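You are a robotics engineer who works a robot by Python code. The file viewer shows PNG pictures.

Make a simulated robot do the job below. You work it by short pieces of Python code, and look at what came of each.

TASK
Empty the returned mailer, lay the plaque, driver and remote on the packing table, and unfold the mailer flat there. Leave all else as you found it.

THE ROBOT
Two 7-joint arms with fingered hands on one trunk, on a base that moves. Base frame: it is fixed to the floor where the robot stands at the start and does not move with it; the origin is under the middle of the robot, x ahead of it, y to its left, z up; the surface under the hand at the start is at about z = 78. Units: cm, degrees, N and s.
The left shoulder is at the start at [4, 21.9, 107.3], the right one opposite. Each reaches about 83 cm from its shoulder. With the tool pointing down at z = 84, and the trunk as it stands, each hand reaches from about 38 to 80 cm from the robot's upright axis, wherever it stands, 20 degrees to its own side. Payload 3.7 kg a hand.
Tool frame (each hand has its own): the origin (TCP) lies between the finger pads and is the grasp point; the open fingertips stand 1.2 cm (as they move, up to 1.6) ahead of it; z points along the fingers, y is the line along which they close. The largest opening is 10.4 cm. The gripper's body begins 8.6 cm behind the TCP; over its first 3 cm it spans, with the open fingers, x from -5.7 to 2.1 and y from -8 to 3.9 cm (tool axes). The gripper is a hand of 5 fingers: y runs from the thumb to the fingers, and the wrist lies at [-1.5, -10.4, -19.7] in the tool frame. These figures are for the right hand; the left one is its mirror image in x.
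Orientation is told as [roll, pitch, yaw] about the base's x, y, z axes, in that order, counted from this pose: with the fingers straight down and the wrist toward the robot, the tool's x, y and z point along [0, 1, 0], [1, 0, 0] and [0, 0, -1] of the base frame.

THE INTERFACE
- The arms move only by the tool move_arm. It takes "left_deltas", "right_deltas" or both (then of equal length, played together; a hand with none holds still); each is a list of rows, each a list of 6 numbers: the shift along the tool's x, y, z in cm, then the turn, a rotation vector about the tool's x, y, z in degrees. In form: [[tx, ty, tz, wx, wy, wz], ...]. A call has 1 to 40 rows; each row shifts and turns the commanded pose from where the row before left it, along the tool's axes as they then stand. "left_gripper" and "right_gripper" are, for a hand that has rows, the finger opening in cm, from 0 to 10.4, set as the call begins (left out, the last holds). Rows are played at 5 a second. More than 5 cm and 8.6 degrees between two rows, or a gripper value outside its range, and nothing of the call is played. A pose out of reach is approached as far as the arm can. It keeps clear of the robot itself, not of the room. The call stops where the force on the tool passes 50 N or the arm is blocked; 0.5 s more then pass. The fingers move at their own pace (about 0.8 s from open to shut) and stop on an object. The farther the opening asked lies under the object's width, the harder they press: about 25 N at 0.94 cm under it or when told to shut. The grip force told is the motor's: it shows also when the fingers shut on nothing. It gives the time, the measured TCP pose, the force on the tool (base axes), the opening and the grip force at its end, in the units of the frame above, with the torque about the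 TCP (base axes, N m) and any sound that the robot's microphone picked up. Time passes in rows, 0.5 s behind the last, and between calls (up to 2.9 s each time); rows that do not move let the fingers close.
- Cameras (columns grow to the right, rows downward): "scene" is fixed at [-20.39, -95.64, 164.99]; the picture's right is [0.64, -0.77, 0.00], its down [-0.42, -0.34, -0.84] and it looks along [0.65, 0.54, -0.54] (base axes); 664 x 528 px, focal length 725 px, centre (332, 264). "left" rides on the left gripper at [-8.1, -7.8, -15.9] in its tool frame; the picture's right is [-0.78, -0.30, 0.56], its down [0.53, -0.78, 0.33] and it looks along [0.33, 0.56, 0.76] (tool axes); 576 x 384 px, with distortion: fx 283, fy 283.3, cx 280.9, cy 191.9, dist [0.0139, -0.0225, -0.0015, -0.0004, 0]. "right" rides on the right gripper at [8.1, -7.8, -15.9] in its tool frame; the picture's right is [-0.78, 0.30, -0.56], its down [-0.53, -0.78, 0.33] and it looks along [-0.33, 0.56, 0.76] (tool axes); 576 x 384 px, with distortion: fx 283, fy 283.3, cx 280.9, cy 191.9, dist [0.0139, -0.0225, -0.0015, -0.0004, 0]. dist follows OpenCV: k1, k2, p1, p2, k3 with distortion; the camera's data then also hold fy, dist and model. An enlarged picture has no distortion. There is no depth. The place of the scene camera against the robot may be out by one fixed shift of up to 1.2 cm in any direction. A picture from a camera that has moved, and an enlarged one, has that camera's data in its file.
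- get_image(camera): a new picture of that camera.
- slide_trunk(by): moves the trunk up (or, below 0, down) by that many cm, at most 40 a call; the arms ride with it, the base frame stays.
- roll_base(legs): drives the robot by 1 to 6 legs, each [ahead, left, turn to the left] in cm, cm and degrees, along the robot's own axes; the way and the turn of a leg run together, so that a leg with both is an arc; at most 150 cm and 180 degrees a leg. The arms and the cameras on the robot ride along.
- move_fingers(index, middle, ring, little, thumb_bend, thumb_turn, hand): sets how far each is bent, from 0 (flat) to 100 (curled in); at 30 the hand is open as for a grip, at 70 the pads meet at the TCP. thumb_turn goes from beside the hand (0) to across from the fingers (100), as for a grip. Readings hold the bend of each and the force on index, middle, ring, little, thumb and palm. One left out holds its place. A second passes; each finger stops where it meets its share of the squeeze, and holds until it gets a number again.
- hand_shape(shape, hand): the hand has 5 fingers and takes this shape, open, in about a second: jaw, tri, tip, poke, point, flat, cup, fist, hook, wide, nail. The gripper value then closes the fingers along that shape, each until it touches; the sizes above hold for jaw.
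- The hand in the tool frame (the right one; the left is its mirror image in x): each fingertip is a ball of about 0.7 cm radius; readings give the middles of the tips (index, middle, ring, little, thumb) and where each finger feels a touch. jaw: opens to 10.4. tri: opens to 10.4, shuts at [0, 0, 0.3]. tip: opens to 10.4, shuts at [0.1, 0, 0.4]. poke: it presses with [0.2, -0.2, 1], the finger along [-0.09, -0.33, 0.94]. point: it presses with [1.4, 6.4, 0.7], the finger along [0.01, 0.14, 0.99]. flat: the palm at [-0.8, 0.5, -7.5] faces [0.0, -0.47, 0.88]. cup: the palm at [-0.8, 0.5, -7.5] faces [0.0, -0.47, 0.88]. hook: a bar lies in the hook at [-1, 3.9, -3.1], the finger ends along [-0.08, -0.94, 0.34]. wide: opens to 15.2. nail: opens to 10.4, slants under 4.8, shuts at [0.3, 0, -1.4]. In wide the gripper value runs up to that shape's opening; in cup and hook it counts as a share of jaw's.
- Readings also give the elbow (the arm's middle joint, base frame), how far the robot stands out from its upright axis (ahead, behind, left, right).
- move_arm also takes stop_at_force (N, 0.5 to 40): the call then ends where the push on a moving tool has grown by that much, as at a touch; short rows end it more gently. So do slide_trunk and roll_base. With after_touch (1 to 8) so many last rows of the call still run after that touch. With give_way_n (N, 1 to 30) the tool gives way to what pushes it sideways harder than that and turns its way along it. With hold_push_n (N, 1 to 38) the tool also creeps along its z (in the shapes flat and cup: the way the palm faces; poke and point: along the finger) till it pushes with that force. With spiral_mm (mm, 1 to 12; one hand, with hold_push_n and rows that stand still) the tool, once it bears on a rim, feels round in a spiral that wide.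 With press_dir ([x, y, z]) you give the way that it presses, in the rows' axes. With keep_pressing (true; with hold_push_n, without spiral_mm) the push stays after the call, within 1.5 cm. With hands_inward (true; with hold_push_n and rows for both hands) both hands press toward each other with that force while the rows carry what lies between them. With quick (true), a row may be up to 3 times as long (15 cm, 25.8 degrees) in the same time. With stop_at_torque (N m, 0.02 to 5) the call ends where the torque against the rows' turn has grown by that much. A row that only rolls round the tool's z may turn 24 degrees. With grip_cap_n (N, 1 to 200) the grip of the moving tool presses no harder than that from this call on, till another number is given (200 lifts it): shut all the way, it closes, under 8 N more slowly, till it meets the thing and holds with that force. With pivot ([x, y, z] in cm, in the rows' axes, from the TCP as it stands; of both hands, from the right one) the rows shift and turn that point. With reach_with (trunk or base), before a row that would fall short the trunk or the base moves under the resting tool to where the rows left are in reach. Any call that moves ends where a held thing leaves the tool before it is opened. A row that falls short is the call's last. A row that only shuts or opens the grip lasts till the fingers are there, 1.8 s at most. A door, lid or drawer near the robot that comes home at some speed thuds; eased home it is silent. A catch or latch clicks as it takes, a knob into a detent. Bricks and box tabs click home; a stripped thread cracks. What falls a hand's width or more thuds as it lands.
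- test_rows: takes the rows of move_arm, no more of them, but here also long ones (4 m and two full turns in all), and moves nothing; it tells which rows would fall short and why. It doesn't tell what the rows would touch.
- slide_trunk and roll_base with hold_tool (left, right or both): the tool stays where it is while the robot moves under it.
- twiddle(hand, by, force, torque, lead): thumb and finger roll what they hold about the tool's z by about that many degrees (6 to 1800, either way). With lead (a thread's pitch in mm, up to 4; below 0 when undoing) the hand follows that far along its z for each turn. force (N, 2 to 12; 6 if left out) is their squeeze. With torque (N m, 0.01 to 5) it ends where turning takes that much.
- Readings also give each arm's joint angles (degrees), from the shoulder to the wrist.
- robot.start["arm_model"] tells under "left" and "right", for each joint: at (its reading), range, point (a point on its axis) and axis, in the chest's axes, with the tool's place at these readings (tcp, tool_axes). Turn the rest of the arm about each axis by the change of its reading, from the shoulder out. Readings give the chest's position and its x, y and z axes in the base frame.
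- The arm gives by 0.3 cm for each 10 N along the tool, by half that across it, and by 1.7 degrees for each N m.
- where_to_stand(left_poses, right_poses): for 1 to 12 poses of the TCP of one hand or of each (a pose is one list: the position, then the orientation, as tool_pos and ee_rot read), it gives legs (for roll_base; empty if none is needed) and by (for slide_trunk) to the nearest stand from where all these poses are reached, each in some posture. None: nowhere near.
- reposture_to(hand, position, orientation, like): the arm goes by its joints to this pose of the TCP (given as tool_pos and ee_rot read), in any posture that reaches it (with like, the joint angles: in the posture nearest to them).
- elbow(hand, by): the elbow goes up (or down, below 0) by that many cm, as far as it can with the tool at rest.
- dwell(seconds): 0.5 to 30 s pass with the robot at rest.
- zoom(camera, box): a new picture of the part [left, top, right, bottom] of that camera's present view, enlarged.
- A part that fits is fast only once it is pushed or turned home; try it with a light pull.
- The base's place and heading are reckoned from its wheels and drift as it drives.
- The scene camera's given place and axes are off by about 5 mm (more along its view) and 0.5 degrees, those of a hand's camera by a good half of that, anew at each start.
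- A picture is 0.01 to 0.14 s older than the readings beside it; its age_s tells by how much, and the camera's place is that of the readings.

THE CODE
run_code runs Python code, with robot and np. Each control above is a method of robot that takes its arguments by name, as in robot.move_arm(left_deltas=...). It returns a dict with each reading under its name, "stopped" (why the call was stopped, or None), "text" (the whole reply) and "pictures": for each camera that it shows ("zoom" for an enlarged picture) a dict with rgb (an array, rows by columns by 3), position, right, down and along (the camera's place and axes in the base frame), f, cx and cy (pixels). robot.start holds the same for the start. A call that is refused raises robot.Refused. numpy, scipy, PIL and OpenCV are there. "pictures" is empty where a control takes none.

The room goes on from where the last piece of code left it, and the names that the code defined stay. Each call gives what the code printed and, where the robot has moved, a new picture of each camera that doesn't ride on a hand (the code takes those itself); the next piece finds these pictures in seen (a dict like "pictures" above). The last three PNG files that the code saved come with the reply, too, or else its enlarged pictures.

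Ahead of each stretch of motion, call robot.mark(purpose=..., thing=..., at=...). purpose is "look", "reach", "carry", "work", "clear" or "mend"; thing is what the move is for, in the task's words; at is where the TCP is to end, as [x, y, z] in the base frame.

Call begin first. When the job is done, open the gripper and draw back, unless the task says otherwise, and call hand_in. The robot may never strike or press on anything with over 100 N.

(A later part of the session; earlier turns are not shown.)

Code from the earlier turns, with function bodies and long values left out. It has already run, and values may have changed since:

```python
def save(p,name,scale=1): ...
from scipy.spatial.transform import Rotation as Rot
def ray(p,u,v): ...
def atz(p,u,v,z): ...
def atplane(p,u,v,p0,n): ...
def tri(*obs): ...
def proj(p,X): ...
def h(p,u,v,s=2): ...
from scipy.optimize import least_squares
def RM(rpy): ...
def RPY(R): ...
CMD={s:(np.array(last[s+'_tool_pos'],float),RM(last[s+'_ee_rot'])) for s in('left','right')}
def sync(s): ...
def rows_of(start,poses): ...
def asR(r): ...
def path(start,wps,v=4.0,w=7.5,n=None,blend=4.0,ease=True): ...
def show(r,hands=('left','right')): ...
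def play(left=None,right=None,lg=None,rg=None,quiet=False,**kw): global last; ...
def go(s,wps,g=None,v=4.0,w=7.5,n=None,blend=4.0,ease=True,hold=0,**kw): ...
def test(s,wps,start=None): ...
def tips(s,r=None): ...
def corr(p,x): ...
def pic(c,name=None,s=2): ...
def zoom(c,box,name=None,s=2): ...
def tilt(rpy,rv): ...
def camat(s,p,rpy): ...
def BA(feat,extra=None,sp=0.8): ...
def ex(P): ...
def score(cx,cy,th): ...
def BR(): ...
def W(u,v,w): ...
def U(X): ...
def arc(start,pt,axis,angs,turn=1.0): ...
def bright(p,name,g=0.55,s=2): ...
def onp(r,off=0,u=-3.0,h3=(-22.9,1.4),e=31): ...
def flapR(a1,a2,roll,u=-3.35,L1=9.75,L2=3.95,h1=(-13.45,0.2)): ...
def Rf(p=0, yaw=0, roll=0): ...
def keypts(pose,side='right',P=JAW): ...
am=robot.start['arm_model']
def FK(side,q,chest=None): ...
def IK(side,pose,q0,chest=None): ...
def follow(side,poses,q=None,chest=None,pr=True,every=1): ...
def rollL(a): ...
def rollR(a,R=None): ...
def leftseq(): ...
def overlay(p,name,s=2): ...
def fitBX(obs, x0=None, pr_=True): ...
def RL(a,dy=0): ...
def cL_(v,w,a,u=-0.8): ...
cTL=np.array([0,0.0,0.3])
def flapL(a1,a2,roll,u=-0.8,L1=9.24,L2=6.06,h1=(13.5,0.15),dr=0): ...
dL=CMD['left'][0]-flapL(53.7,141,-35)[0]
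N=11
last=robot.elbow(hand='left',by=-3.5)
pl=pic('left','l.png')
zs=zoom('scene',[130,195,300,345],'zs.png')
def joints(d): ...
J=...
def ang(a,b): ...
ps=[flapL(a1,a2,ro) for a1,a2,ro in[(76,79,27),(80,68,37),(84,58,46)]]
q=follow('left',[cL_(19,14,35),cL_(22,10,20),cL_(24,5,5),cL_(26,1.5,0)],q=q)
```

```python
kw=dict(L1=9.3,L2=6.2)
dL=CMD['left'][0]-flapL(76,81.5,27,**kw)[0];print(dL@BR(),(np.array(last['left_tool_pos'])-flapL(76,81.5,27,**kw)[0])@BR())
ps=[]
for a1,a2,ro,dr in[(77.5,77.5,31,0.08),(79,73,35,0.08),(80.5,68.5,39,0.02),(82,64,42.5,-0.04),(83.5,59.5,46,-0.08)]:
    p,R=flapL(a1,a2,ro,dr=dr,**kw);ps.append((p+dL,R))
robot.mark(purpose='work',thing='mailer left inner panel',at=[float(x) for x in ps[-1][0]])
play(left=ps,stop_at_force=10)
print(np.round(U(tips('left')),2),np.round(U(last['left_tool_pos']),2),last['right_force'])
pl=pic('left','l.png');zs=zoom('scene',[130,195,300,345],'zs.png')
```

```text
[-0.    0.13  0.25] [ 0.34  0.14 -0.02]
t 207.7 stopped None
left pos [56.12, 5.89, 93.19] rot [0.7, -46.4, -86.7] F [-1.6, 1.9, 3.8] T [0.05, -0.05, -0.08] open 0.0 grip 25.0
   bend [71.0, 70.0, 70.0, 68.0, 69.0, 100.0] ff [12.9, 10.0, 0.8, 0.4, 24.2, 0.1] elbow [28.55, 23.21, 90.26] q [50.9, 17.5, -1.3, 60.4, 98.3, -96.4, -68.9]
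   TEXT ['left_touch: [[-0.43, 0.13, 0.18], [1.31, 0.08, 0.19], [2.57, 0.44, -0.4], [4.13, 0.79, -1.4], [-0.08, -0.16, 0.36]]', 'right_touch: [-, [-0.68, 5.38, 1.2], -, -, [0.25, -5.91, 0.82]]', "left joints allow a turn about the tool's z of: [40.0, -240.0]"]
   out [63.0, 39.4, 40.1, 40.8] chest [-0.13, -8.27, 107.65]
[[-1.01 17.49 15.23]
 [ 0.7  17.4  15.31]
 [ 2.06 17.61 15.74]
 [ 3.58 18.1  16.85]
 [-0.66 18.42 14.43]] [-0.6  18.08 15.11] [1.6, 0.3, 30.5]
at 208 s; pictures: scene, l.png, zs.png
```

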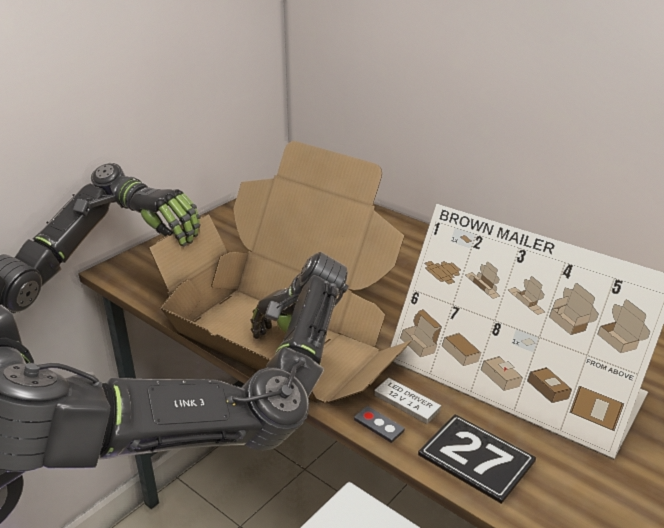

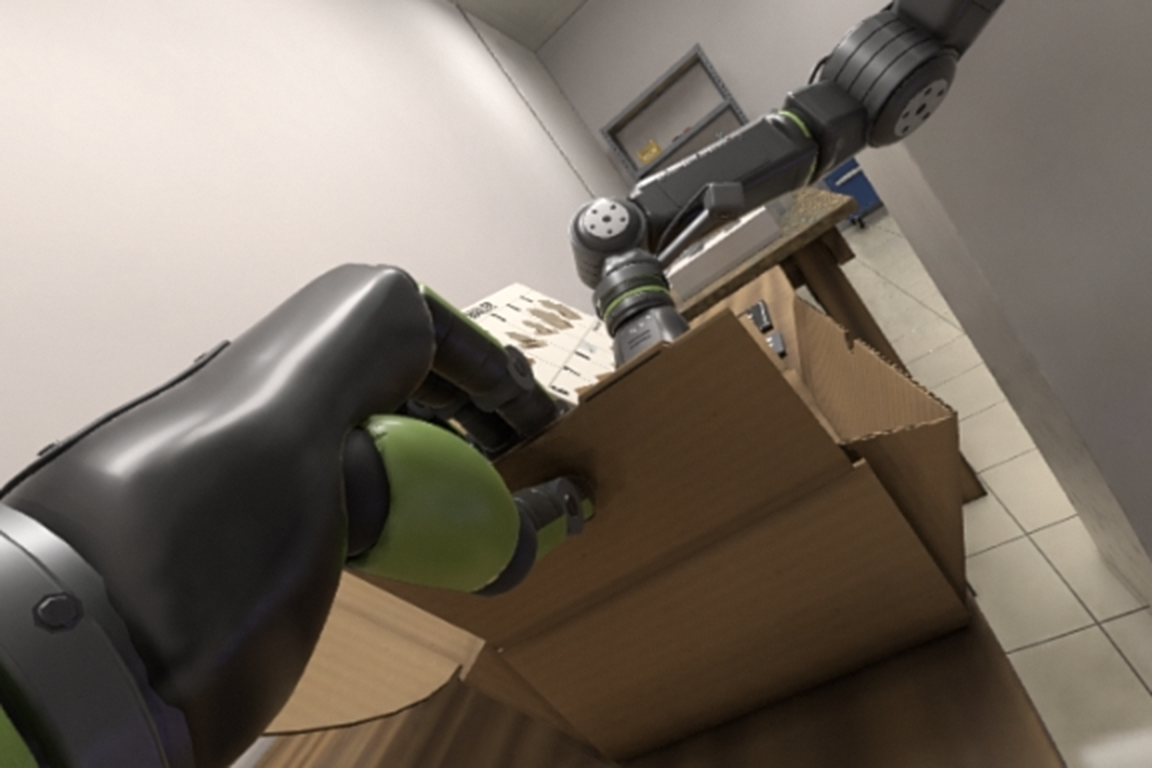

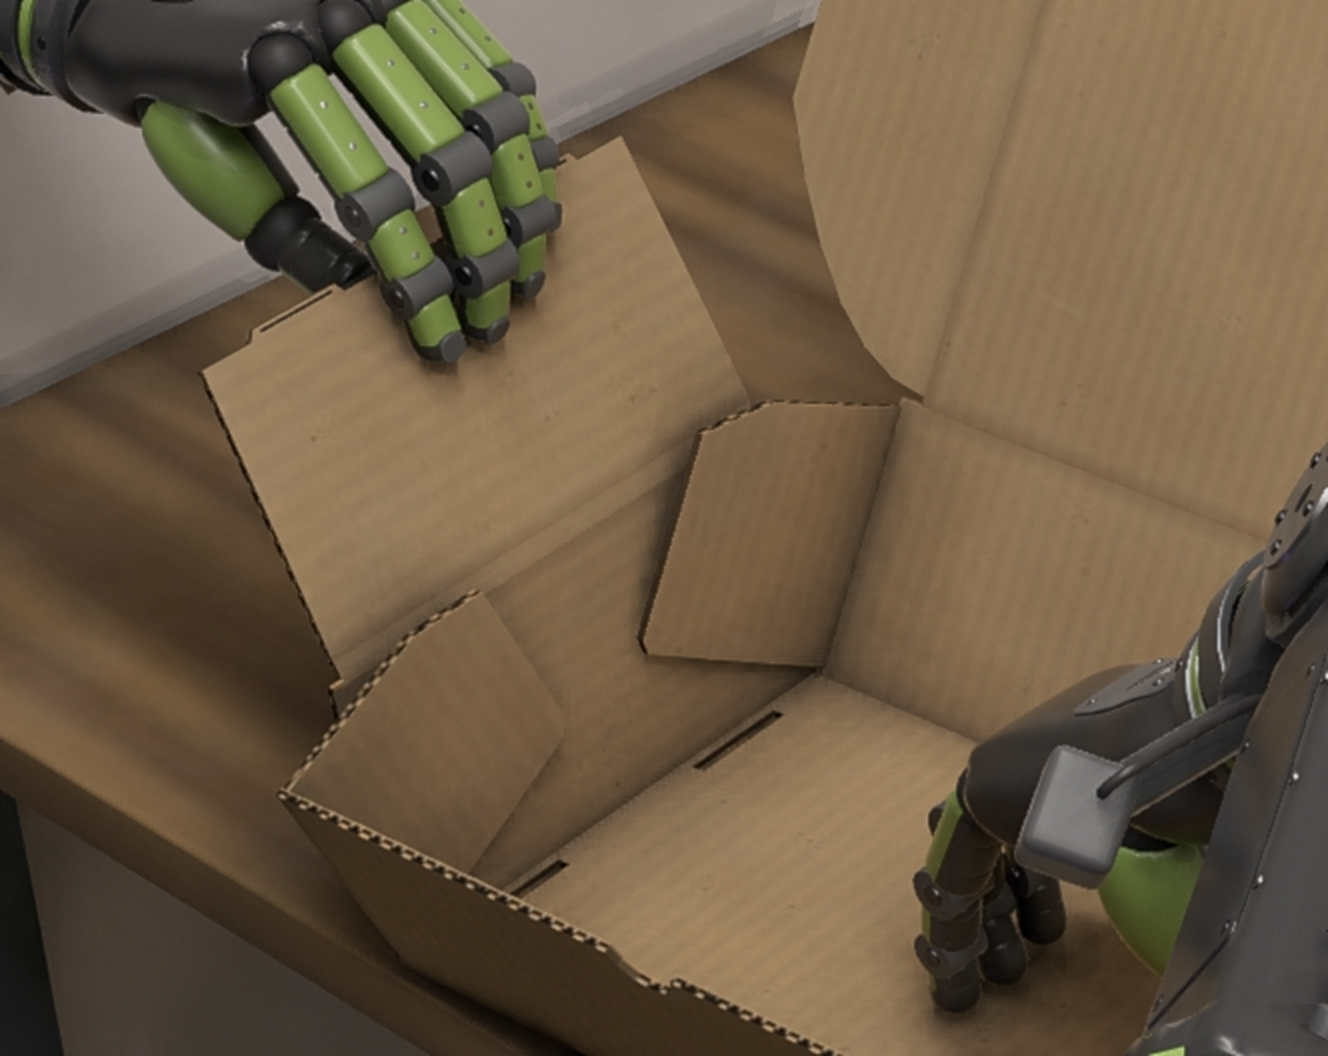

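```python
J=joints({'free':[h(zs,203,373),h(pl,729,309)],'h3':[h(zs,330,663),h(pl,843,450)],'h2':[h(zs,331,686),h(pl,863,460)],'h1':[h(pl,968,624),h(zs,400,962)]})
print(ang(np.array([0,13.5,0.15]),J['h2']),ang(J['h2'],J['h3']),ang(J['h3'],J['free']))
zl=zoom('left',[390,195,470,255],'zl.png');z2=zoom('left',[210,290,290,350],'z2.png');z3=zoom('scene',[155,275,195,310],'z3.png')
```

```text
free [-8.07 18.82 16.97] [0.14, 0.14]
h3 [-8.47 14.62  9.52] [0.28, 0.28]
h2 [-8.74 14.53  8.84] [0.17, 0.17]
h1 [-8.57 13.42 -0.18] [0.23, 0.23]
(83.2, 8.76) (82.1, 0.68) (60.6, 8.55)
at 208 s; pictures: zl.png, z2.png, z3.png
```

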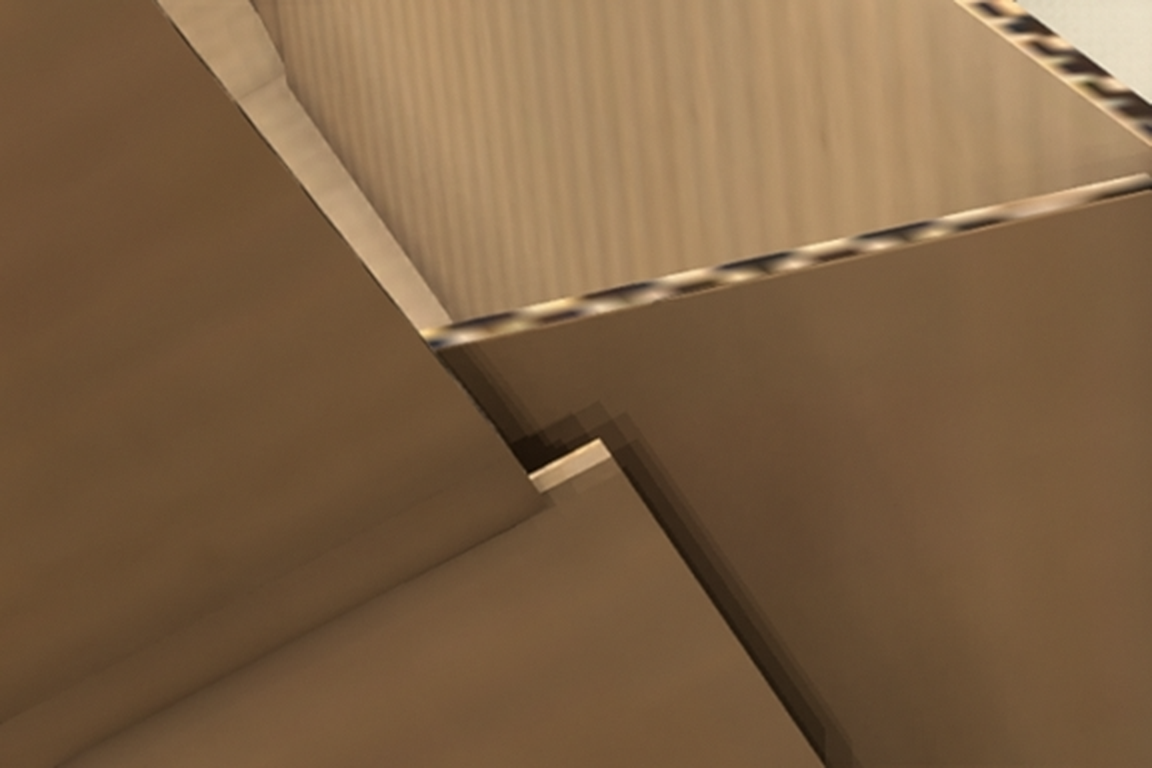

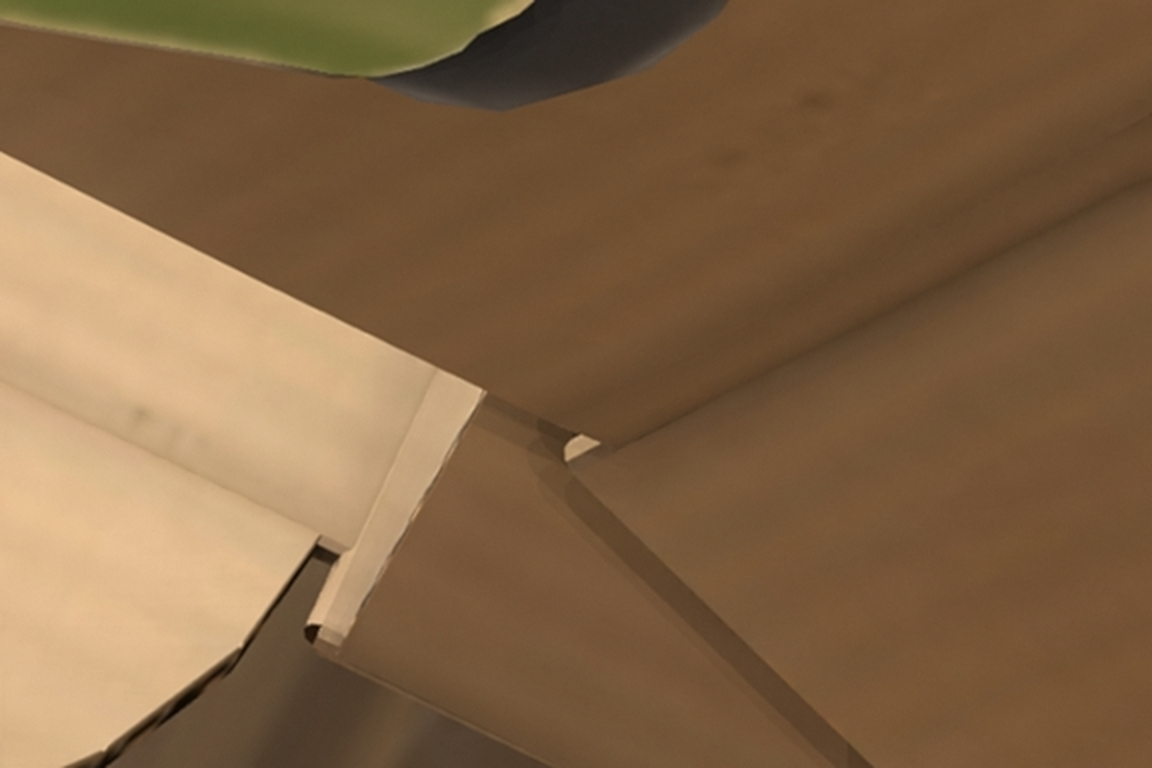

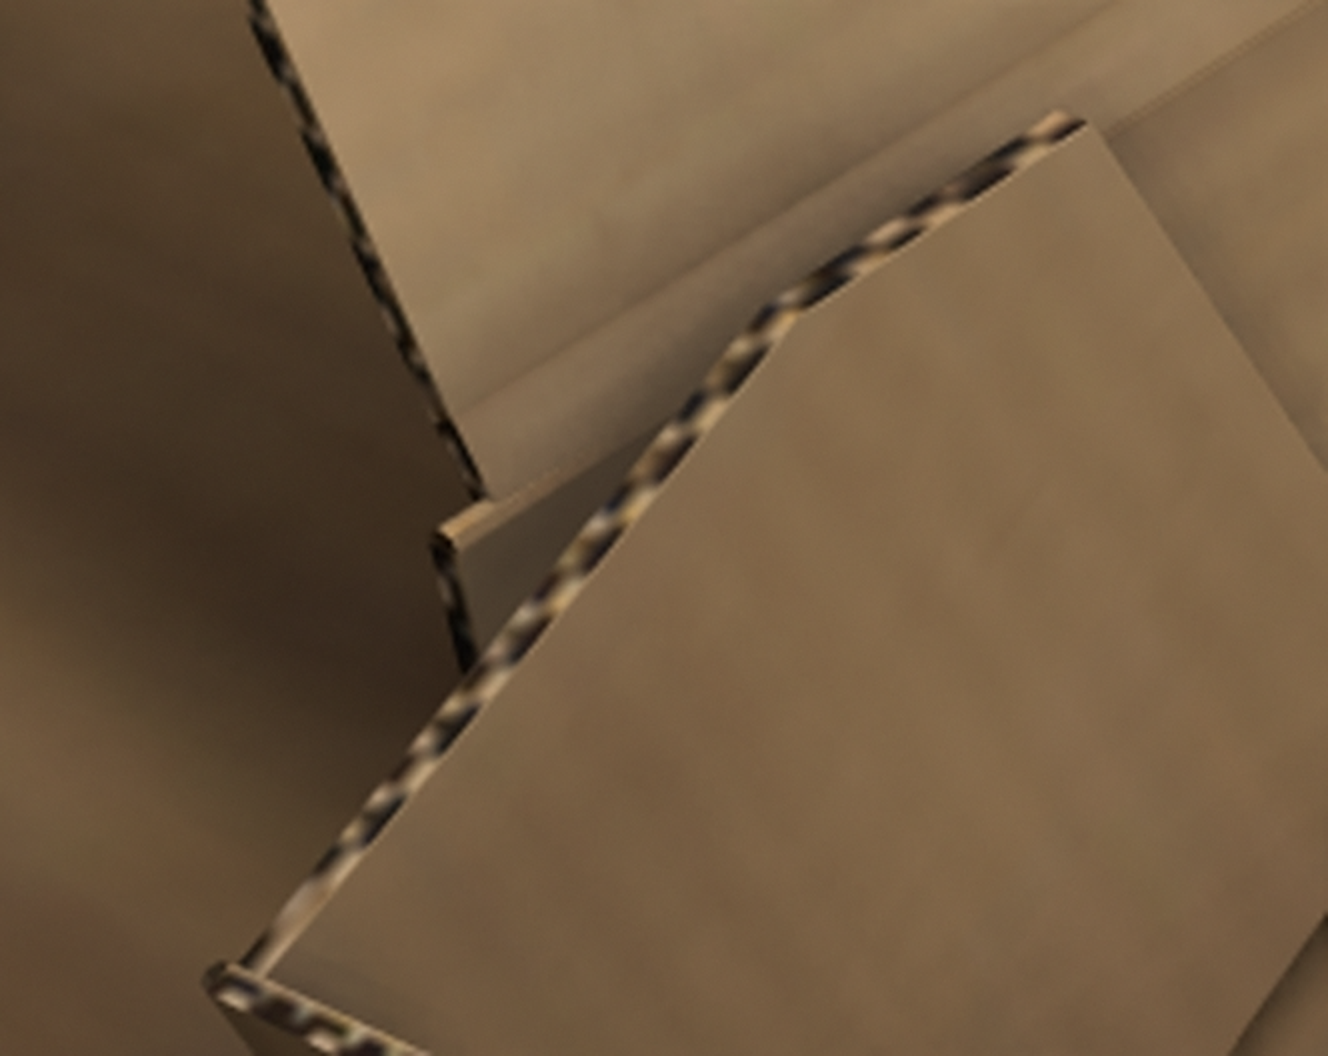

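```python
def chk(side,wps,v=3,w=7.5,every=3,start=None,q=None):
    ps=path(start or CMD[side],wps,v=v,w=w,blend=1.5);return follow(side,ps,every=every,q=q)
print('A: keep yaw');q=chk('left',[cL_(18,21,25),cL_(13,20,0),cL_(14,14,0),cL_(20,9,0),cL_(22.5,1.5,0),cL_(16,13,0),cL_(13,8,0,-4),cL_(19,6,0,-10),cL_(13,8,0,0),cL_(19,6,0,8)],every=2)
print('B: yaw 0');q=chk('left',[cL_(18,21,25),(W(0,12,20),Rf(10,-45)),(W(0,13,14),Rf(10,0)),(W(0,21,1.5),Rf(10,0)),(W(0,12,13),Rf(10,0)),(W(-5,18,6),Rf(10,0))],every=2)
```

```text
A: keep yaw
0 tcp [55.9  5.8 94.2] err 0.0 elbow [29. 23. 91.] wrist [ 56.   26.9 101.8] q [ 53.  18.  -3.  62.  96. -96. -65.]
2 tcp [55.9  5.8 98.3] err 0.0 elbow [31. 24. 95.] wrist [ 56.1  24.3 110.9] q [  62.   20.  -11.   65.   89. -100.  -56.]
4 tcp [56.1  3.4 98.6] err 0.0 elbow [33. 22. 99.] wrist [ 56.6  18.1 115.5] q [  69.   17.  -20.   65.   81. -103.  -51.]
6 tcp [56.3  1.  97.3] err 0.0 elbow [ 34.  20. 101.] wrist [ 57.   11.6 117. ] q [  74.   13.  -28.   63.   74. -105.  -48.]
8 tcp [56.2  2.2 91.9] err 0.0 elbow [33. 21. 97.] wrist [ 56.9  12.8 111.6] q [  67.   15.  -29.   66.   73. -102.  -51.]
10 tcp [55.9  6.6 88.1] err 0.0 elbow [31. 24. 95.] wrist [ 56.6  17.1 107.8] q [  62.   20.  -27.   67.   74. -101.  -56.]
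12 tcp [55.7  9.2 83. ] err 0.0 elbow [29. 25. 93.] wrist [ 56.5  19.7 102.7] q [ 57.  23. -27.  66.  73. -98. -62.]
14 tcp [55.7  9.2 81.5] err 0.0 elbow [29. 25. 92.] wrist [ 56.5  19.7 101.3] q [ 55.  23. -27.  65.  73. -97. -64.]
16 tcp [55.9  6.3 86.7] err 0.0 elbow [31. 24. 94.] wrist [ 56.7  16.8 106.4] q [  60.   20.  -28.   67.   73. -100.  -57.]
18 tcp [55.7  3.4 90.4] err 0.0 elbow [32. 22. 96.] wrist [ 56.4  14.  110.1] q [  64.   17.  -28.   68.   73. -102.  -52.]
20 tcp [53.   1.  86.3] err 0.0 elbow [30. 22. 92.] wrist [ 53.8  11.5 106. ] q [ 56.  17. -29.  77.  71. -98. -48.]
22 tcp [48.8  4.3 84.7] err 0.0 elbow [27. 26. 89.] wrist [ 49.5  14.9 104.5] q [  48.   24.  -26.   90.   74. -100.  -45.]
24 tcp [49.3  4.8 84.6] err 0.0 elbow [27. 26. 90.] wrist [ 50.1  15.3 104.3] q [  49.   24.  -26.   88.   74. -100.  -47.]
26 tcp [54.5  2.2 85.6] err 0.0 elbow [30. 22. 93.] wrist [ 55.2  12.7 105.3] q [ 58.  17. -29.  72.  71. -98. -52.]
28 tcp [59.2  2.7 85.5] err 0.0 elbow [33. 20. 97.] wrist [ 60.   13.3 105.2] q [ 66.  13. -30.  53.  70. -95. -62.]
30 tcp [63.5  6.5 84.4] err 0.0 elbow [ 35.  17. 103.] wrist [ 64.3  17.  104.1] q [ 79.   8. -31.  18.  69. -90. -82.]
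31 tcp [64.6  7.4 84.1] err 0.55 elbow [ 35.  16. 106.] wrist [ 64.5  17.9 103.9] q [ 83.   6. -32.   8.  69. -87. -89.]
B: yaw 0
0 tcp [55.9  5.8 94.3] err 0.0 elbow [29. 23. 91.] wrist [ 56.   26.9 101.9] q [ 53.  18.  -3.  62.  96. -96. -65.]
2 tcp [55.9  5.8 98.4] err 0.0 elbow [31. 24. 96.] wrist [ 56.1  24.2 111.1] q [  62.   20.  -11.   65.   89. -100.  -55.]
4 tcp [56.2  4.3 98.8] err 0.0 elbow [31. 24. 95.] wrist [ 53.1  20.7 113.8] q [ 61.  20. -14.  77.  79. -95. -41.]
6 tcp [56.6  2.6 98.5] err 0.0 elbow [31. 24. 94.] wrist [ 50.1  16.2 115.1] q [ 60.  19. -19.  87.  67. -92. -25.]
8 tcp [56.9  0.8 98.2] err 0.0 elbow [31. 22. 95.] wrist [ 47.8  10.8 116. ] q [ 61.  17. -25.  93.  52. -93.  -9.]
10 tcp [57.1  0.  97.1] err 0.0 elbow [31. 21. 94.] wrist [ 46.    6.9 115.3] q [ 61.  15. -29.  97.  39. -95.   5.]
12 tcp [57.1  0.4 95.2] err 0.0 elbow [31. 20. 92.] wrist [ 44.4   5.  113. ] q [ 57.  14. -31. 101.  27. -97.  19.]
14 tcp [57.1  0.7 93.2] err 0.0 elbow [30. 19. 91.] wrist [ 43.5   2.7 110.8] q [  54.   12.  -33.  102.   16. -100.   32.]
16 tcp [57.   2.3 89.8] err 0.0 elbow [28. 20. 89.] wrist [ 43.2   2.8 107.4] q [ 49.  13. -34. 103.  10. -99.  39.]
18 tcp [56.7  5.5 84.8] err 0.0 elbow [25. 23. 86.] wrist [ 43.    6.  102.4] q [ 42.  18. -33. 105.  10. -92.  38.]
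20 tcp [56.5  8.4 80.2] err 0.0 elbow [22. 25. 84.] wrist [42.8  9.  97.8] q [ 35.  23. -32. 104.  10. -84.  38.]
22 tcp [56.8  5.3 84.1] err 0.0 elbow [25. 23. 86.] wrist [ 43.    5.9 101.7] q [ 41.  18. -33. 104.   9. -91.  38.]
24 tcp [57.   1.7 88.8] err 0.0 elbow [28. 19. 88.] wrist [ 43.2   2.2 106.4] q [ 48.  12. -35. 103.   9. -98.  39.]
26 tcp [55.6  1.5 89.1] err 0.0 elbow [28. 20. 88.] wrist [ 41.8   2.  106.7] q [  47.   13.  -35.  106.    8. -101.   40.]
28 tcp [52.5  4.7 85.1] err 0.0 elbow [24. 23. 85.] wrist [ 38.7   5.2 102.7] q [ 38.  19. -34. 114.   8. -98.  41.]
29 tcp [51.7  5.5 84.1] err 0.0 elbow [23. 24. 84.] wrist [ 37.9   6.  101.7] q [ 36.  21. -33. 116.   8. -97.  41.]
at 208 s; pictures: none, as the robot has not moved
```

```python
p,R=flapL(84.5,56.5,48.5,dr=-0.1,**kw)
play(left=[(p+dL,R)],quiet=True)
wps=[cL_(18.2,16.5,46),cL_(18,21.5,25),(W(-0.5,12.5,21.5),Rf(8,-50)),(W(-0.5,10.0,18),Rf(8,-15)),(W(-0.5,10.5,15.0),Rf(5,0))]
c=CMD['left'];ps=[c]+path(c,wps,v=3,w=8,blend=2.0);print(len(ps))
J6=np.array([[0.6,3.7,0.3],[-1.1,3.7,0.4],[-2.8,3.7,0],[-4.3,3.6,-1.7],[0,-3.7,0.2],[0.9,6,-4.3],[-5.5,5.3,-5.3],[-5.7,3.9,-10],[2.1,3.9,-10],[1,-8,-9],[8.1,-7.8,-15.9]])
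for q in ps[::2]:
    K=keypts(q,'left',P=J6);print(np.round(U(q[0]),1),'thumb',K[4].round(1),'little',K[3].round(1),'side',K[6].round(1),'cam',K[10].round(1))
q=follow('left',ps,every=4)
robot.mark(purpose='reach',thing='mailer left side flap',at=[float(x) for x in ps[-1][0]])
play(left=ps,lg=6)
print(np.round(U(tips('left')),2),np.round(U(last['left_tool_pos']),2),last['right_force'])
pl=pic('left','l.png');pr=pic('right','r.png');zs=zoom('scene',[120,185,300,345],'zs.png')
```

```text
18
[-0.8 18.1 14.9] thumb [-0.8 20.4 12. ] little [ 3.5 17.  18.8] side [ 4.7 18.6 22.4] cam [-8.9 35.2 19.6]
[-0.8 18.1 18. ] thumb [-0.8 20.9 15.4] little [ 3.5 16.5 21.6] side [ 4.7 17.5 25.4] cam [-8.9 34.3 25.2]
[-0.8 17.8 21.3] thumb [-0.9 21.1 19.5] little [ 3.6 15.4 24.3] side [ 4.8 15.4 28.3] cam [-9.2 31.4 32.3]
[-0.7 16.1 21.5] thumb [-1.5 19.4 20.2] little [ 4.2 14.3 24.2] side [ 5.4 14.1 28.2] cam [-11.7  25.9  34.2]
[-0.6 14.2 21.5] thumb [-2.2 17.4 20.6] little [ 4.6 13.3 24. ] side [ 6.  12.9 28. ] cam [-13.3  19.5  35.3]
[-0.5 12.5 21.3] thumb [-2.9 15.2 20.7] little [ 4.8 12.6 23.8] side [ 6.3 12.1 27.6] cam [-13.8  13.1  35.5]
[-0.5 11.3 19.8] thumb [-3.5 13.3 19.2] little [ 4.6 12.9 22.3] side [ 6.1 13.  26.1] cam [-13.6   8.8  34. ]
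[-0.5 10.2 18.3] thumb [-4.  11.4 17.6] little [ 4.  13.2 20.6] side [ 5.4 13.8 24.4] cam [-12.5   4.9  32.6]
[-0.5 10.4 15.6] thumb [-4.2 10.6 15. ] little [ 3.1 14.5 17.6] side [ 4.5 15.6 21.4] cam [-10.2   2.7  30.6]
0 tcp [55.9  5.9 93. ] err 0.0 elbow [28. 23. 90.] wrist [55.9 27.7 98.3] q [ 50.  17.  -0.  60.  99. -96. -70.]
4 tcp [55.9  5.6 99.3] err 0.0 elbow [31. 24. 96.] wrist [ 55.7  23.5 112.7] q [  64.   20.  -12.   67.   87. -100.  -52.]
8 tcp [56.4  2.  99.6] err 0.0 elbow [32. 23. 96.] wrist [ 49.6  14.2 117.1] q [ 63.  19. -22.  88.  63. -94. -20.]
12 tcp [56.7 -0.9 97.9] err 0.0 elbow [32. 20. 95.] wrist [ 45.7   5.4 116.3] q [ 63.  14. -31.  96.  38. -98.  12.]
16 tcp [56.8 -1.8 93.7] err 0.0 elbow [32. 17. 93.] wrist [ 44.4  -0.6 112.3] q [  59.    8.  -37.   97.   16. -106.   39.]
17 tcp [56.7 -1.7 93.1] err 0.0 elbow [31. 17. 92.] wrist [ 44.5  -1.  111.8] q [  58.    8.  -37.   97.   14. -107.   42.]
t 213.6 stopped None
left pos [57.14, -1.7, 92.58] rot [-0.1, -4.9, 3.9] F [-0.1, 0.6, 0.2] T [-0.01, -0.02, -0.02] open 5.99 grip 0.0
   bend [47.0, 47.0, 47.0, 47.0, 47.0, 100.0] ff [0.0, 0.0, 0.0, 0.0, 0.0, 0.0] elbow [32.51, 19.43, 94.37] q [62.6, 13.1, -44.5, 96.0, 22.3, -103.4, 48.5]
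   TEXT ['right_touch: [-, [-0.76, 5.42, 1.06], -, -, [0.28, -5.89, 0.89]]', "left joints allow a turn about the tool's z of: [140.0, -110.0]"]
   out [63.8, 39.4, 34.8, 40.8] chest [-0.05, -8.47, 107.53]
[[ 3.72  9.81 14.41]
 [ 3.61 11.58 14.4 ]
 [ 3.7  13.2  14.8 ]
 [ 3.84 14.61 15.96]
 [-3.78 10.46 13.95]] [-0.11 10.43 14.5 ] [0.9, 0.4, 30.4]
at 214 s; pictures: scene, l.png, r.png, zs.png
```

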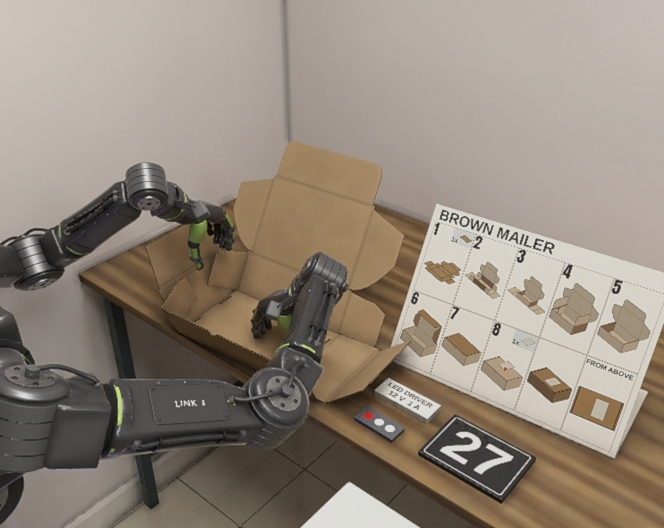

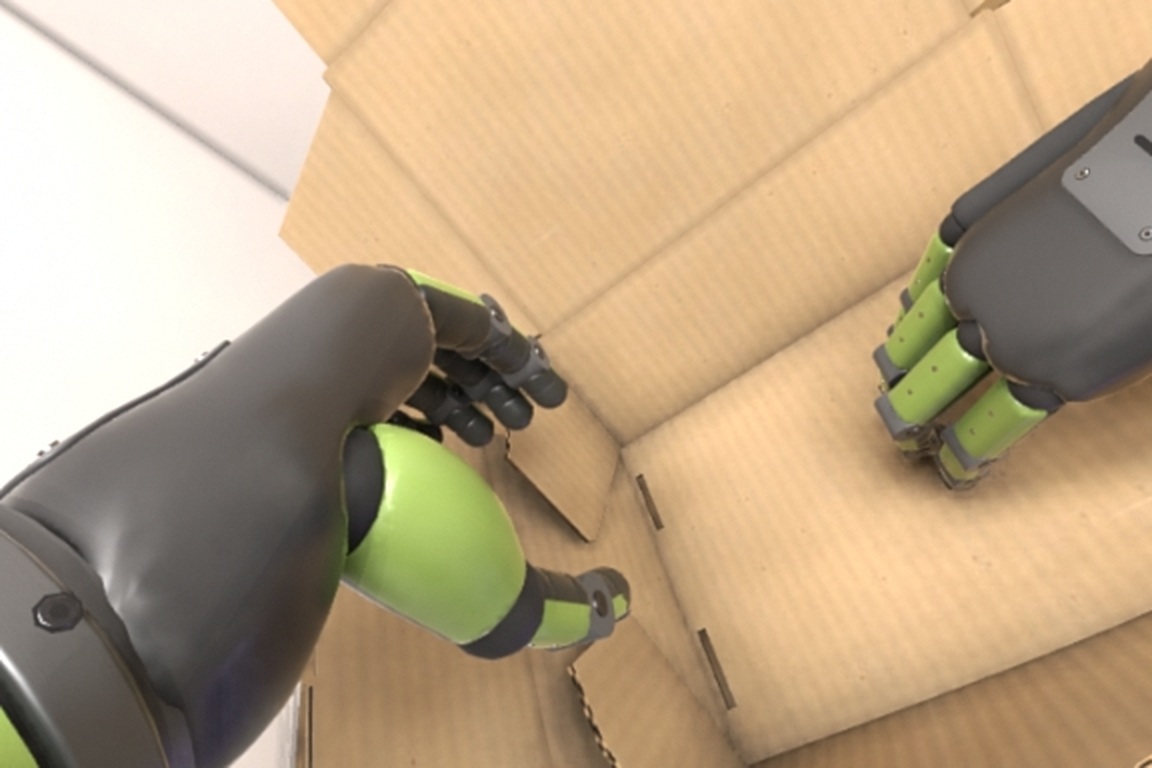

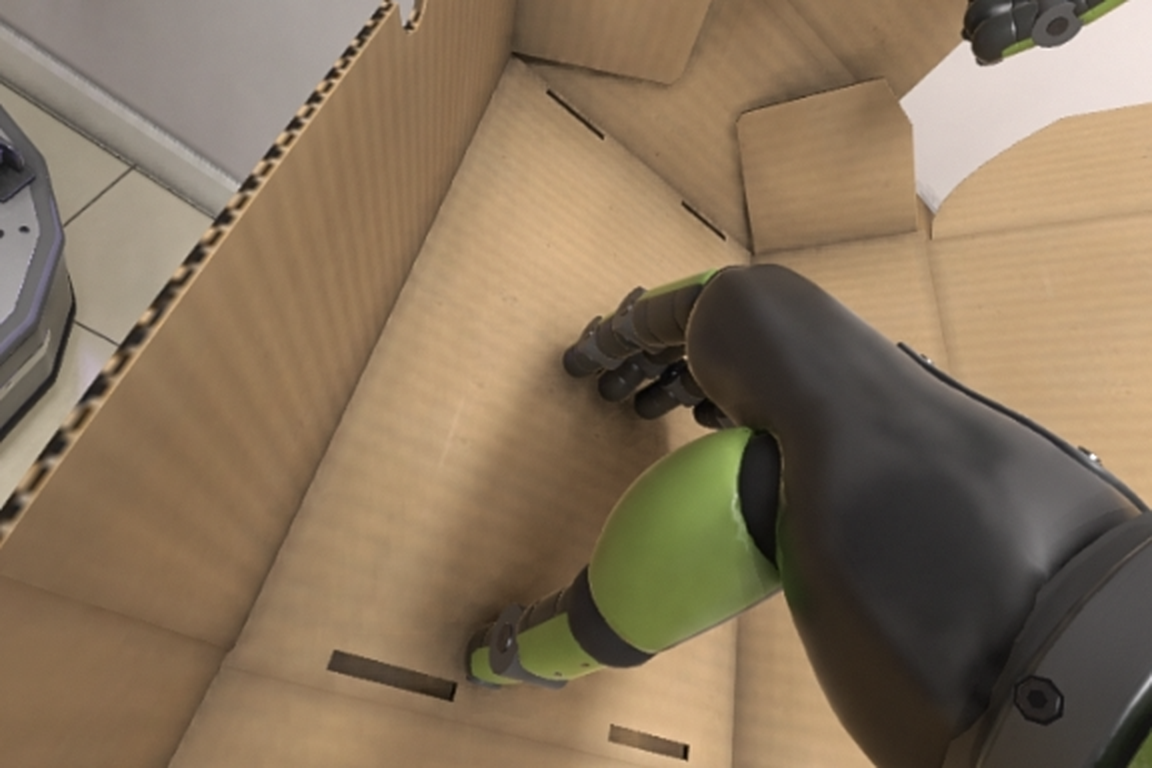

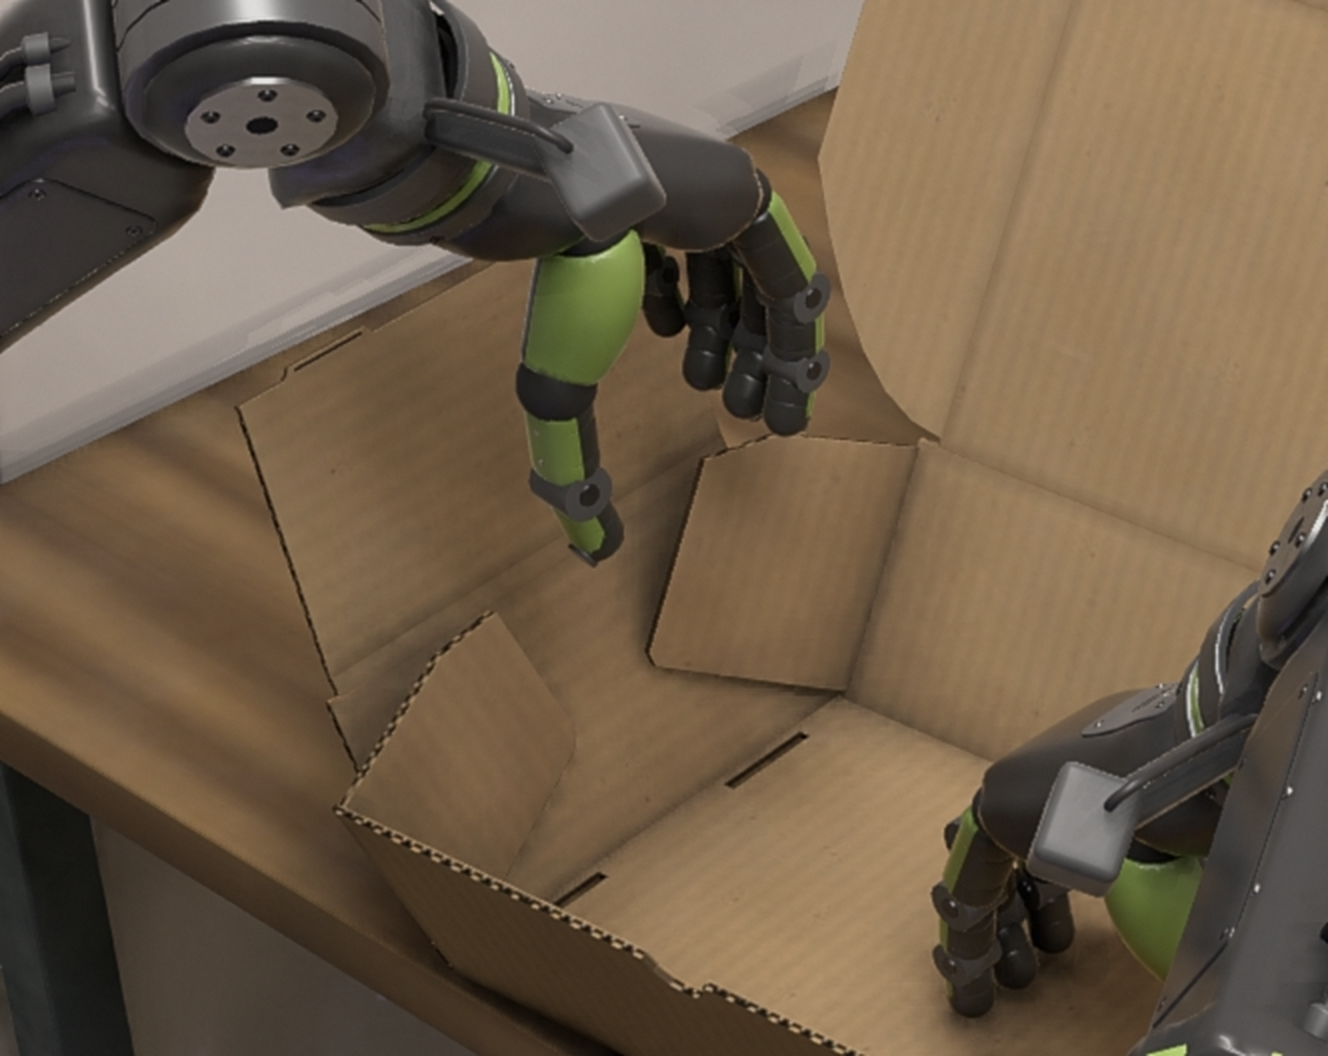

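```python
sync('left')
J=joints({'front ear low':[h(zs,573,740),h(pr,680,78)],'back ear low':[h(zs,650,657),h(pr,738,117)],'back ear top':[h(zs,703,458),h(pr,885,78)],'back ear top root':[h(zs,918,447),h(pl,538,338)],'front ear top':[h(zs,493,612),h(pl,570,670)]})
for nm,uv,u in[('free',(238,408),-8.3),('h2',(330,702),-8.75),('frontwall top',(338,808),None)]:
    print(nm,np.round(U(atplane(*h(zs,*uv),W(u or 0,13.3,0),BR()[:,0 if u else 1])),2))
RE=Rf(10,15,10)
tl=np.array(last['left_fingertips']);off=(tl@RE.T)@BR();print(off.round(2))
print('flap');q=chk('left',[(W(0,15,13.6),RE),(W(0,20,11),RE),(W(0.5,23,6),RE),(W(1,23.5,1.8),RE),(W(0,19,12),RE),(W(0,9,13),RE),(W(2,9.5,6),RE),(W(7,18.5,2.3),RE),(W(0,15,6),RE),(W(-7,20.3,4),RE)],every=2)
```

```text
front ear low [-2.23 14.02  4.48] [0.3, 0.3]
back ear low [ 1.42 14.29  5.16] [0.07, 0.07]
back ear top [ 4.6  14.42 10.69] [0.03, 0.03]
back ear top root [12.96 12.99  7.75] [0.33, 0.33]
front ear top [-4.16 15.07  9.49] [0.17, 0.17]
free [-8.3  19.82 16.86]
h2 [-8.75 17.17  7.91]
frontwall top [-12.11  13.3    7.64]
[[ 3.86  0.34  0.32]
 [ 3.29  2.01  0.52]
 [ 2.92  3.52  1.12]
 [ 2.59  4.73  2.46]
 [-3.49 -0.78 -1.  ]]
flap
0 tcp [57.1 -0.8 92.4] err 0.0 elbow [32. 20. 94.] wrist [ 44.5  -1.3 110.9] q [  62.   14.  -46.   97.   20. -105.   50.]
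2 tcp [56.9  3.2 91.5] err 0.0 elbow [32. 21. 94.] wrist [ 43.5  -1.9 108.7] q [  62.   16.  -51.   99.   10. -110.   56.]
4 tcp [56.6  8.1 88.5] err 0.0 elbow [29. 25. 92.] wrist [ 43.2   2.9 105.7] q [  56.   24.  -49.  103.   10. -106.   56.]
6 tcp [56.9 10.9 83.4] err 0.0 elbow [27. 27. 90.] wrist [ 43.5   5.7 100.6] q [ 50.  28. -50. 103.   9. -98.  57.]
8 tcp [57.2 10.5 82. ] err 0.0 elbow [26. 27. 90.] wrist [43.8  5.2 99.1] q [ 49.  28. -51. 101.   8. -96.  58.]
10 tcp [56.8  8.1 87.3] err 0.0 elbow [29. 25. 92.] wrist [ 43.4   2.8 104.4] q [  55.   24.  -50.  103.   10. -104.   56.]
12 tcp [56.9  4.  90.4] err 0.0 elbow [31. 21. 93.] wrist [ 43.4  -1.3 107.5] q [  60.   17.  -51.  100.    9. -109.   57.]
14 tcp [57.3 -1.9 90.9] err 0.0 elbow [33. 16. 95.] wrist [ 43.9  -7.2 108.1] q [  63.    8.  -54.   92.    7. -111.   59.]
16 tcp [58.6 -2.7 86.5] err 0.0 elbow [32. 16. 93.] wrist [ 45.2  -7.9 103.6] q [  60.    7.  -57.   87.    4. -104.   61.]
18 tcp [60.6  0.4 83. ] err 0.0 elbow [31. 18. 92.] wrist [ 47.2  -4.9 100.1] q [ 57.  11. -57.  85.   4. -97.  61.]
20 tcp [63.   5.4 80.9] err 0.0 elbow [30. 21. 91.] wrist [49.6  0.2 98.1] q [ 56.  17. -55.  82.   6. -89.  59.]
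22 tcp [60.3  4.9 82.2] err 0.0 elbow [30. 22. 91.] wrist [46.9 -0.4 99.3] q [ 55.  18. -55.  90.   6. -95.  60.]
24 tcp [55.6  3.7 83.7] err 0.0 elbow [29. 22. 90.] wrist [ 42.2  -1.5 100.8] q [  53.   19.  -55.  101.    5. -104.   62.]
26 tcp [50.8  6.9 82.4] err 0.0 elbow [26. 26. 89.] wrist [37.4  1.6 99.5] q [  47.   27.  -55.  114.    5. -108.   64.]
27 tcp [49.6  7.7 82.1] err 0.0 elbow [25. 27. 88.] wrist [36.2  2.4 99.2] q [  45.   29.  -55.  117.    5. -108.   65.]
at 214 s; pictures: none, as the robot has not moved
```

```python
def IK(side,pose,q0,chest=None):
    rg=np.array(am[side]['range']);q0=np.clip(np.array(q0,float),rg[:,0]+1e-3,rg[:,1]-1e-3)
    def res(q):
        p,R,_=FK(side,q,chest)
        return np.r_[p-pose[0],Rot.from_matrix(R.T@pose[1]).as_rotvec(degrees=True)*0.3,(q-q0)*0.002,0.0013*max(0,abs(q[5])-99)]
    r=least_squares(res,q0,bounds=(rg[:,0],rg[:,1]))
    return r.x,np.linalg.norm(r.fun[:6])
print('check',follow('left',ps,q=np.array([50,17,-0.3,60,99,-96,-70.]),pr=False).round(0),last['left_joint angles'])
def worst(side,wps,q=None,chest=None,start=None,v=3):
    P=path(start or CMD[side],wps,v=v,w=7.5,blend=1.5);q=np.array(last[side+'_joint angles']) if q is None else q;E=[];er=0
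    for x in P:
        q,e=IK(side,x,q,chest);_,_,Jt=FK(side,q,chest);E.append(np.r_[Jt[3],Jt[5],q[5]]);er=max(er,e)
    E=np.array(E);return E,er,q
def seq(R1,R2,R3): return [(W(0,15,13.6),R1),(W(0,20,11),R1),(W(0.5,23,1.8),R1),(W(0,19,12),R2),(W(0,10,13),R2),(W(2,10,6),R2),(W(7,18.5,2.8),R2),(W(0,14,6),R3),(W(-7.5,19.5,3.5),R3)]
for nm,S,ch in[('p10y15',seq(RE,RE,RE),None),('p20',seq(Rf(20),Rf(15),Rf(5)),None),('p20 y-30',seq(Rf(20,-30),Rf(15,-20),Rf(0,-60)),None),('trunk+10',seq(Rf(5),Rf(5),Rf(0)),(0,-8.4,117.5)),('base-7',seq(Rf(10),Rf(10),Rf(0)),(0,-15.4,107.5))]:
    E,er,q=worst('left',S,chest=ch);print(nm,'err',round(er,2),'elbow y',E[::2,1].round(0),'q6',E[:,6].min().round(0))
```

```text
check [  59.    9.  -38.   97.   15. -106.   42.] [62.6, 13.1, -44.5, 96.0, 22.3, -103.4, 48.5]
p10y15 err 0.0 elbow y [20. 21. 25. 27. 27. 25. 22. 17. 17. 19. 22. 22. 22. 26.] q6 -110.0
p20 err 0.0 elbow y [21. 26. 30. 31. 31. 28. 24. 21. 22. 24. 26. 24. 27. 30.] q6 -101.0
p20 y-30 err 0.0 elbow y [20. 25. 29. 33. 34. 33. 31. 27. 23. 23. 26. 28. 28. 28. 29. 33.] q6 -101.0
trunk+10 err 0.0 elbow y [22. 26. 28. 29. 29. 27. 23. 20. 20. 22. 23. 23. 27. 30.] q6 -91.0
base-7 err 0.0 elbow y [19. 23. 26. 27. 26. 24. 20. 18. 19. 21. 22. 21. 24. 27.] q6 -100.0
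at 214 s; pictures: none, as the robot has not moved
```

```python
def swivel(side,pose,q0,dz,chest=None):
    rg=np.array(am[side]['range']);z0=FK(side,q0,chest)[2][3][2]
    def res(q):
        p,R,Jt=FK(side,q,chest)
        return np.r_[p-pose[0],Rot.from_matrix(R.T@pose[1]).as_rotvec(degrees=True)*0.3,0.3*(Jt[3][2]-z0-dz)]
    return least_squares(res,np.clip(q0,rg[:,0]+.01,rg[:,1]-.01),bounds=(rg[:,0],rg[:,1])).x
q0=np.array(last['left_joint angles'])
for dz in(-3,-4.5):
  for nm,S in[('p20/15/5',seq(Rf(20),Rf(15),Rf(5))),('p25/20/10',seq(Rf(25),Rf(20),Rf(10))),('p20/15/10 roll-8',seq(Rf(20,0,-5),Rf(15,0,-5),Rf(8,-15,-5)))]:
    st=(W(0,12,14),Rf(20));q1,_=IK('left',st,q0);q2=swivel('left',st,q1,dz)
    E,er,q=worst('left',S,q=q2,start=st);print(dz,nm,q2.round(0),'err',round(er,2),'\n  elbow y',E[::2,1].round(0),'z',E[:,2].min().round(0),'\n  q6',E[::2,6].round(0))
print(swivel('left',CMD['left'],q0,-4).round(0),swivel('left',CMD['left'],q0,-5).round(0))
```

```text
-3 p20/15/5 [ 50.  14. -40. 108.   3. -96.  44.] err 0.0 
  elbow y [21. 25. 28. 28. 26. 23. 19. 18. 21. 23. 22. 22. 26.] z 84.0 
  q6 [-95. -90. -81. -75. -87. -96. -98. -91. -82. -74. -86. -96. -98.]
-3 p25/20/10 [ 50.  14. -40. 108.   3. -96.  44.] err 0.0 
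  elbow y [21. 26. 28. 29. 27. 24. 19. 19. 21. 24. 23. 23. 27.] z 84.0 
  q6 [-94. -86. -76. -70. -83. -92. -95. -87. -79. -70. -82. -92. -94.]
-3 p20/15/10 roll-8 [ 50.  14. -40. 108.   3. -96.  44.] err 0.0 
  elbow y [21. 26. 28. 28. 27. 24. 19. 19. 21. 24. 25. 26. 30.] z 84.0 
  q6 [-94. -87. -78. -72. -84. -93. -96. -88. -79. -72. -77. -82. -82.]
-4.5 p20/15/5 [ 47.  10. -35. 108.  -1. -96.  38.] err 0.0 
  elbow y [19. 23. 25. 26. 24. 21. 17. 17. 19. 21. 20. 20. 24.] z 83.0 
  q6 [-96. -91. -81. -75. -88. -97. -98. -91. -82. -75. -87. -97. -99.]
-4.5 p25/20/10 [ 47.  10. -35. 108.  -1. -96.  38.] err 0.0 
  elbow y [19. 24. 26. 27. 25. 22. 17. 17. 19. 22. 21. 21. 25.] z 82.0 
  q6 [-94. -86. -76. -70. -83. -92. -95. -87. -79. -71. -83. -93. -95.]
-4.5 p20/15/10 roll-8 [ 47.  10. -35. 108.  -1. -96.  38.] err 0.0 
  elbow y [19. 23. 25. 26. 24. 21. 17. 17. 19. 22. 23. 24. 28.] z 82.0 
  q6 [-95. -88. -79. -73. -85. -94. -96. -88. -80. -72. -78. -84. -85.]
[  54.    2.  -30.   96.    6. -107.   34.] [  52.   -2.  -25.   96.    0. -107.   28.]
at 214 s; pictures: none, as the robot has not moved
```

```python
wps=[(W(0,14.5,14.0),Rf(10)),(W(0,19.5,11.8),Rf(10)),(W(0,22.3,7),Rf(8)),(W(0,22.3,3.2),Rf(5))]
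robot.mark(purpose='work',thing='mailer left side flap',at=[float(x) for x in W(0,22.3,1.4)])
last=robot.elbow(hand='left',by=-5.5);show(last,['left'])
E,er,q=worst('left',wps);print(E[:,:3].round(0))
if E[:,1].max()<24:
    go('left',wps,v=2.5,w=5,blend=1.5)
    print(np.round(U(tips('left')),2),np.round(U(last['left_tool_pos']),2),last['right_force'])
pl=pic('left','l.png');pr=pic('right','r.png');zs=zoom('scene',[90,185,300,355],'zs.png')
```

```text
t 214.7 stopped None
left pos [57.11, -1.75, 92.58] rot [-0.2, -4.9, 3.8] F [-0.6, 0.1, 0.5] T [0.03, 0.01, 0.02] open 5.99 grip 0.0
   bend [47.0, 47.0, 47.0, 47.0, 47.0, 100.0] ff [0.0, 0.0, 0.0, 0.0, 0.0, 0.0] elbow [29.91, 11.47, 89.61] q [51.6, -2.2, -25.0, 96.1, 0.0, -107.0, 27.9]
   TEXT ['right_touch: [-, [-0.71, 5.44, 1.18], -, -, [0.33, -5.81, 0.98]]']
   out [63.8, 39.3, 27.7, 40.8] chest [-0.03, -8.45, 107.8]
[[29. 12. 89.]
 [28. 15. 88.]
 [27. 16. 87.]
 [26. 18. 86.]
 [25. 19. 85.]
 [23. 20. 84.]
 [23. 20. 83.]
 [22. 20. 83.]]
t 217.0 stopped None
left pos [56.3, 10.15, 81.43] rot [-0.4, -5.0, 3.7] F [-0.4, -0.1, 1.4] T [0.01, 0.0, 0.03] open 5.95 grip 0.1
   bend [47.0, 47.0, 47.0, 47.0, 47.0, 100.0] ff [0.0, 0.0, 0.0, 0.0, 0.3, 0.0] elbow [23.17, 23.97, 84.39] q [36.1, 20.6, -24.5, 103.3, 14.1, -90.1, 30.2]
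   TEXT ['right_touch: [-, [-0.74, 5.29, 1.16], -, -, [0.36, -5.94, 0.96]]', "left joints allow a turn about the tool's z of: [160.0, -80.0]"]
   out [63.1, 39.3, 39.4, 40.8] chest [-0.19, -8.3, 107.46]
[[ 3.71 21.67  3.27]
 [ 3.6  23.44  3.26]
 [ 3.69 25.06  3.64]
 [ 3.84 26.48  4.8 ]
 [-3.8  22.35  2.8 ]] [-0.12 22.31  3.35] [1.4, 2.6, 29.8]
at 217 s; pictures: scene, l.png, r.png, zs.png
```

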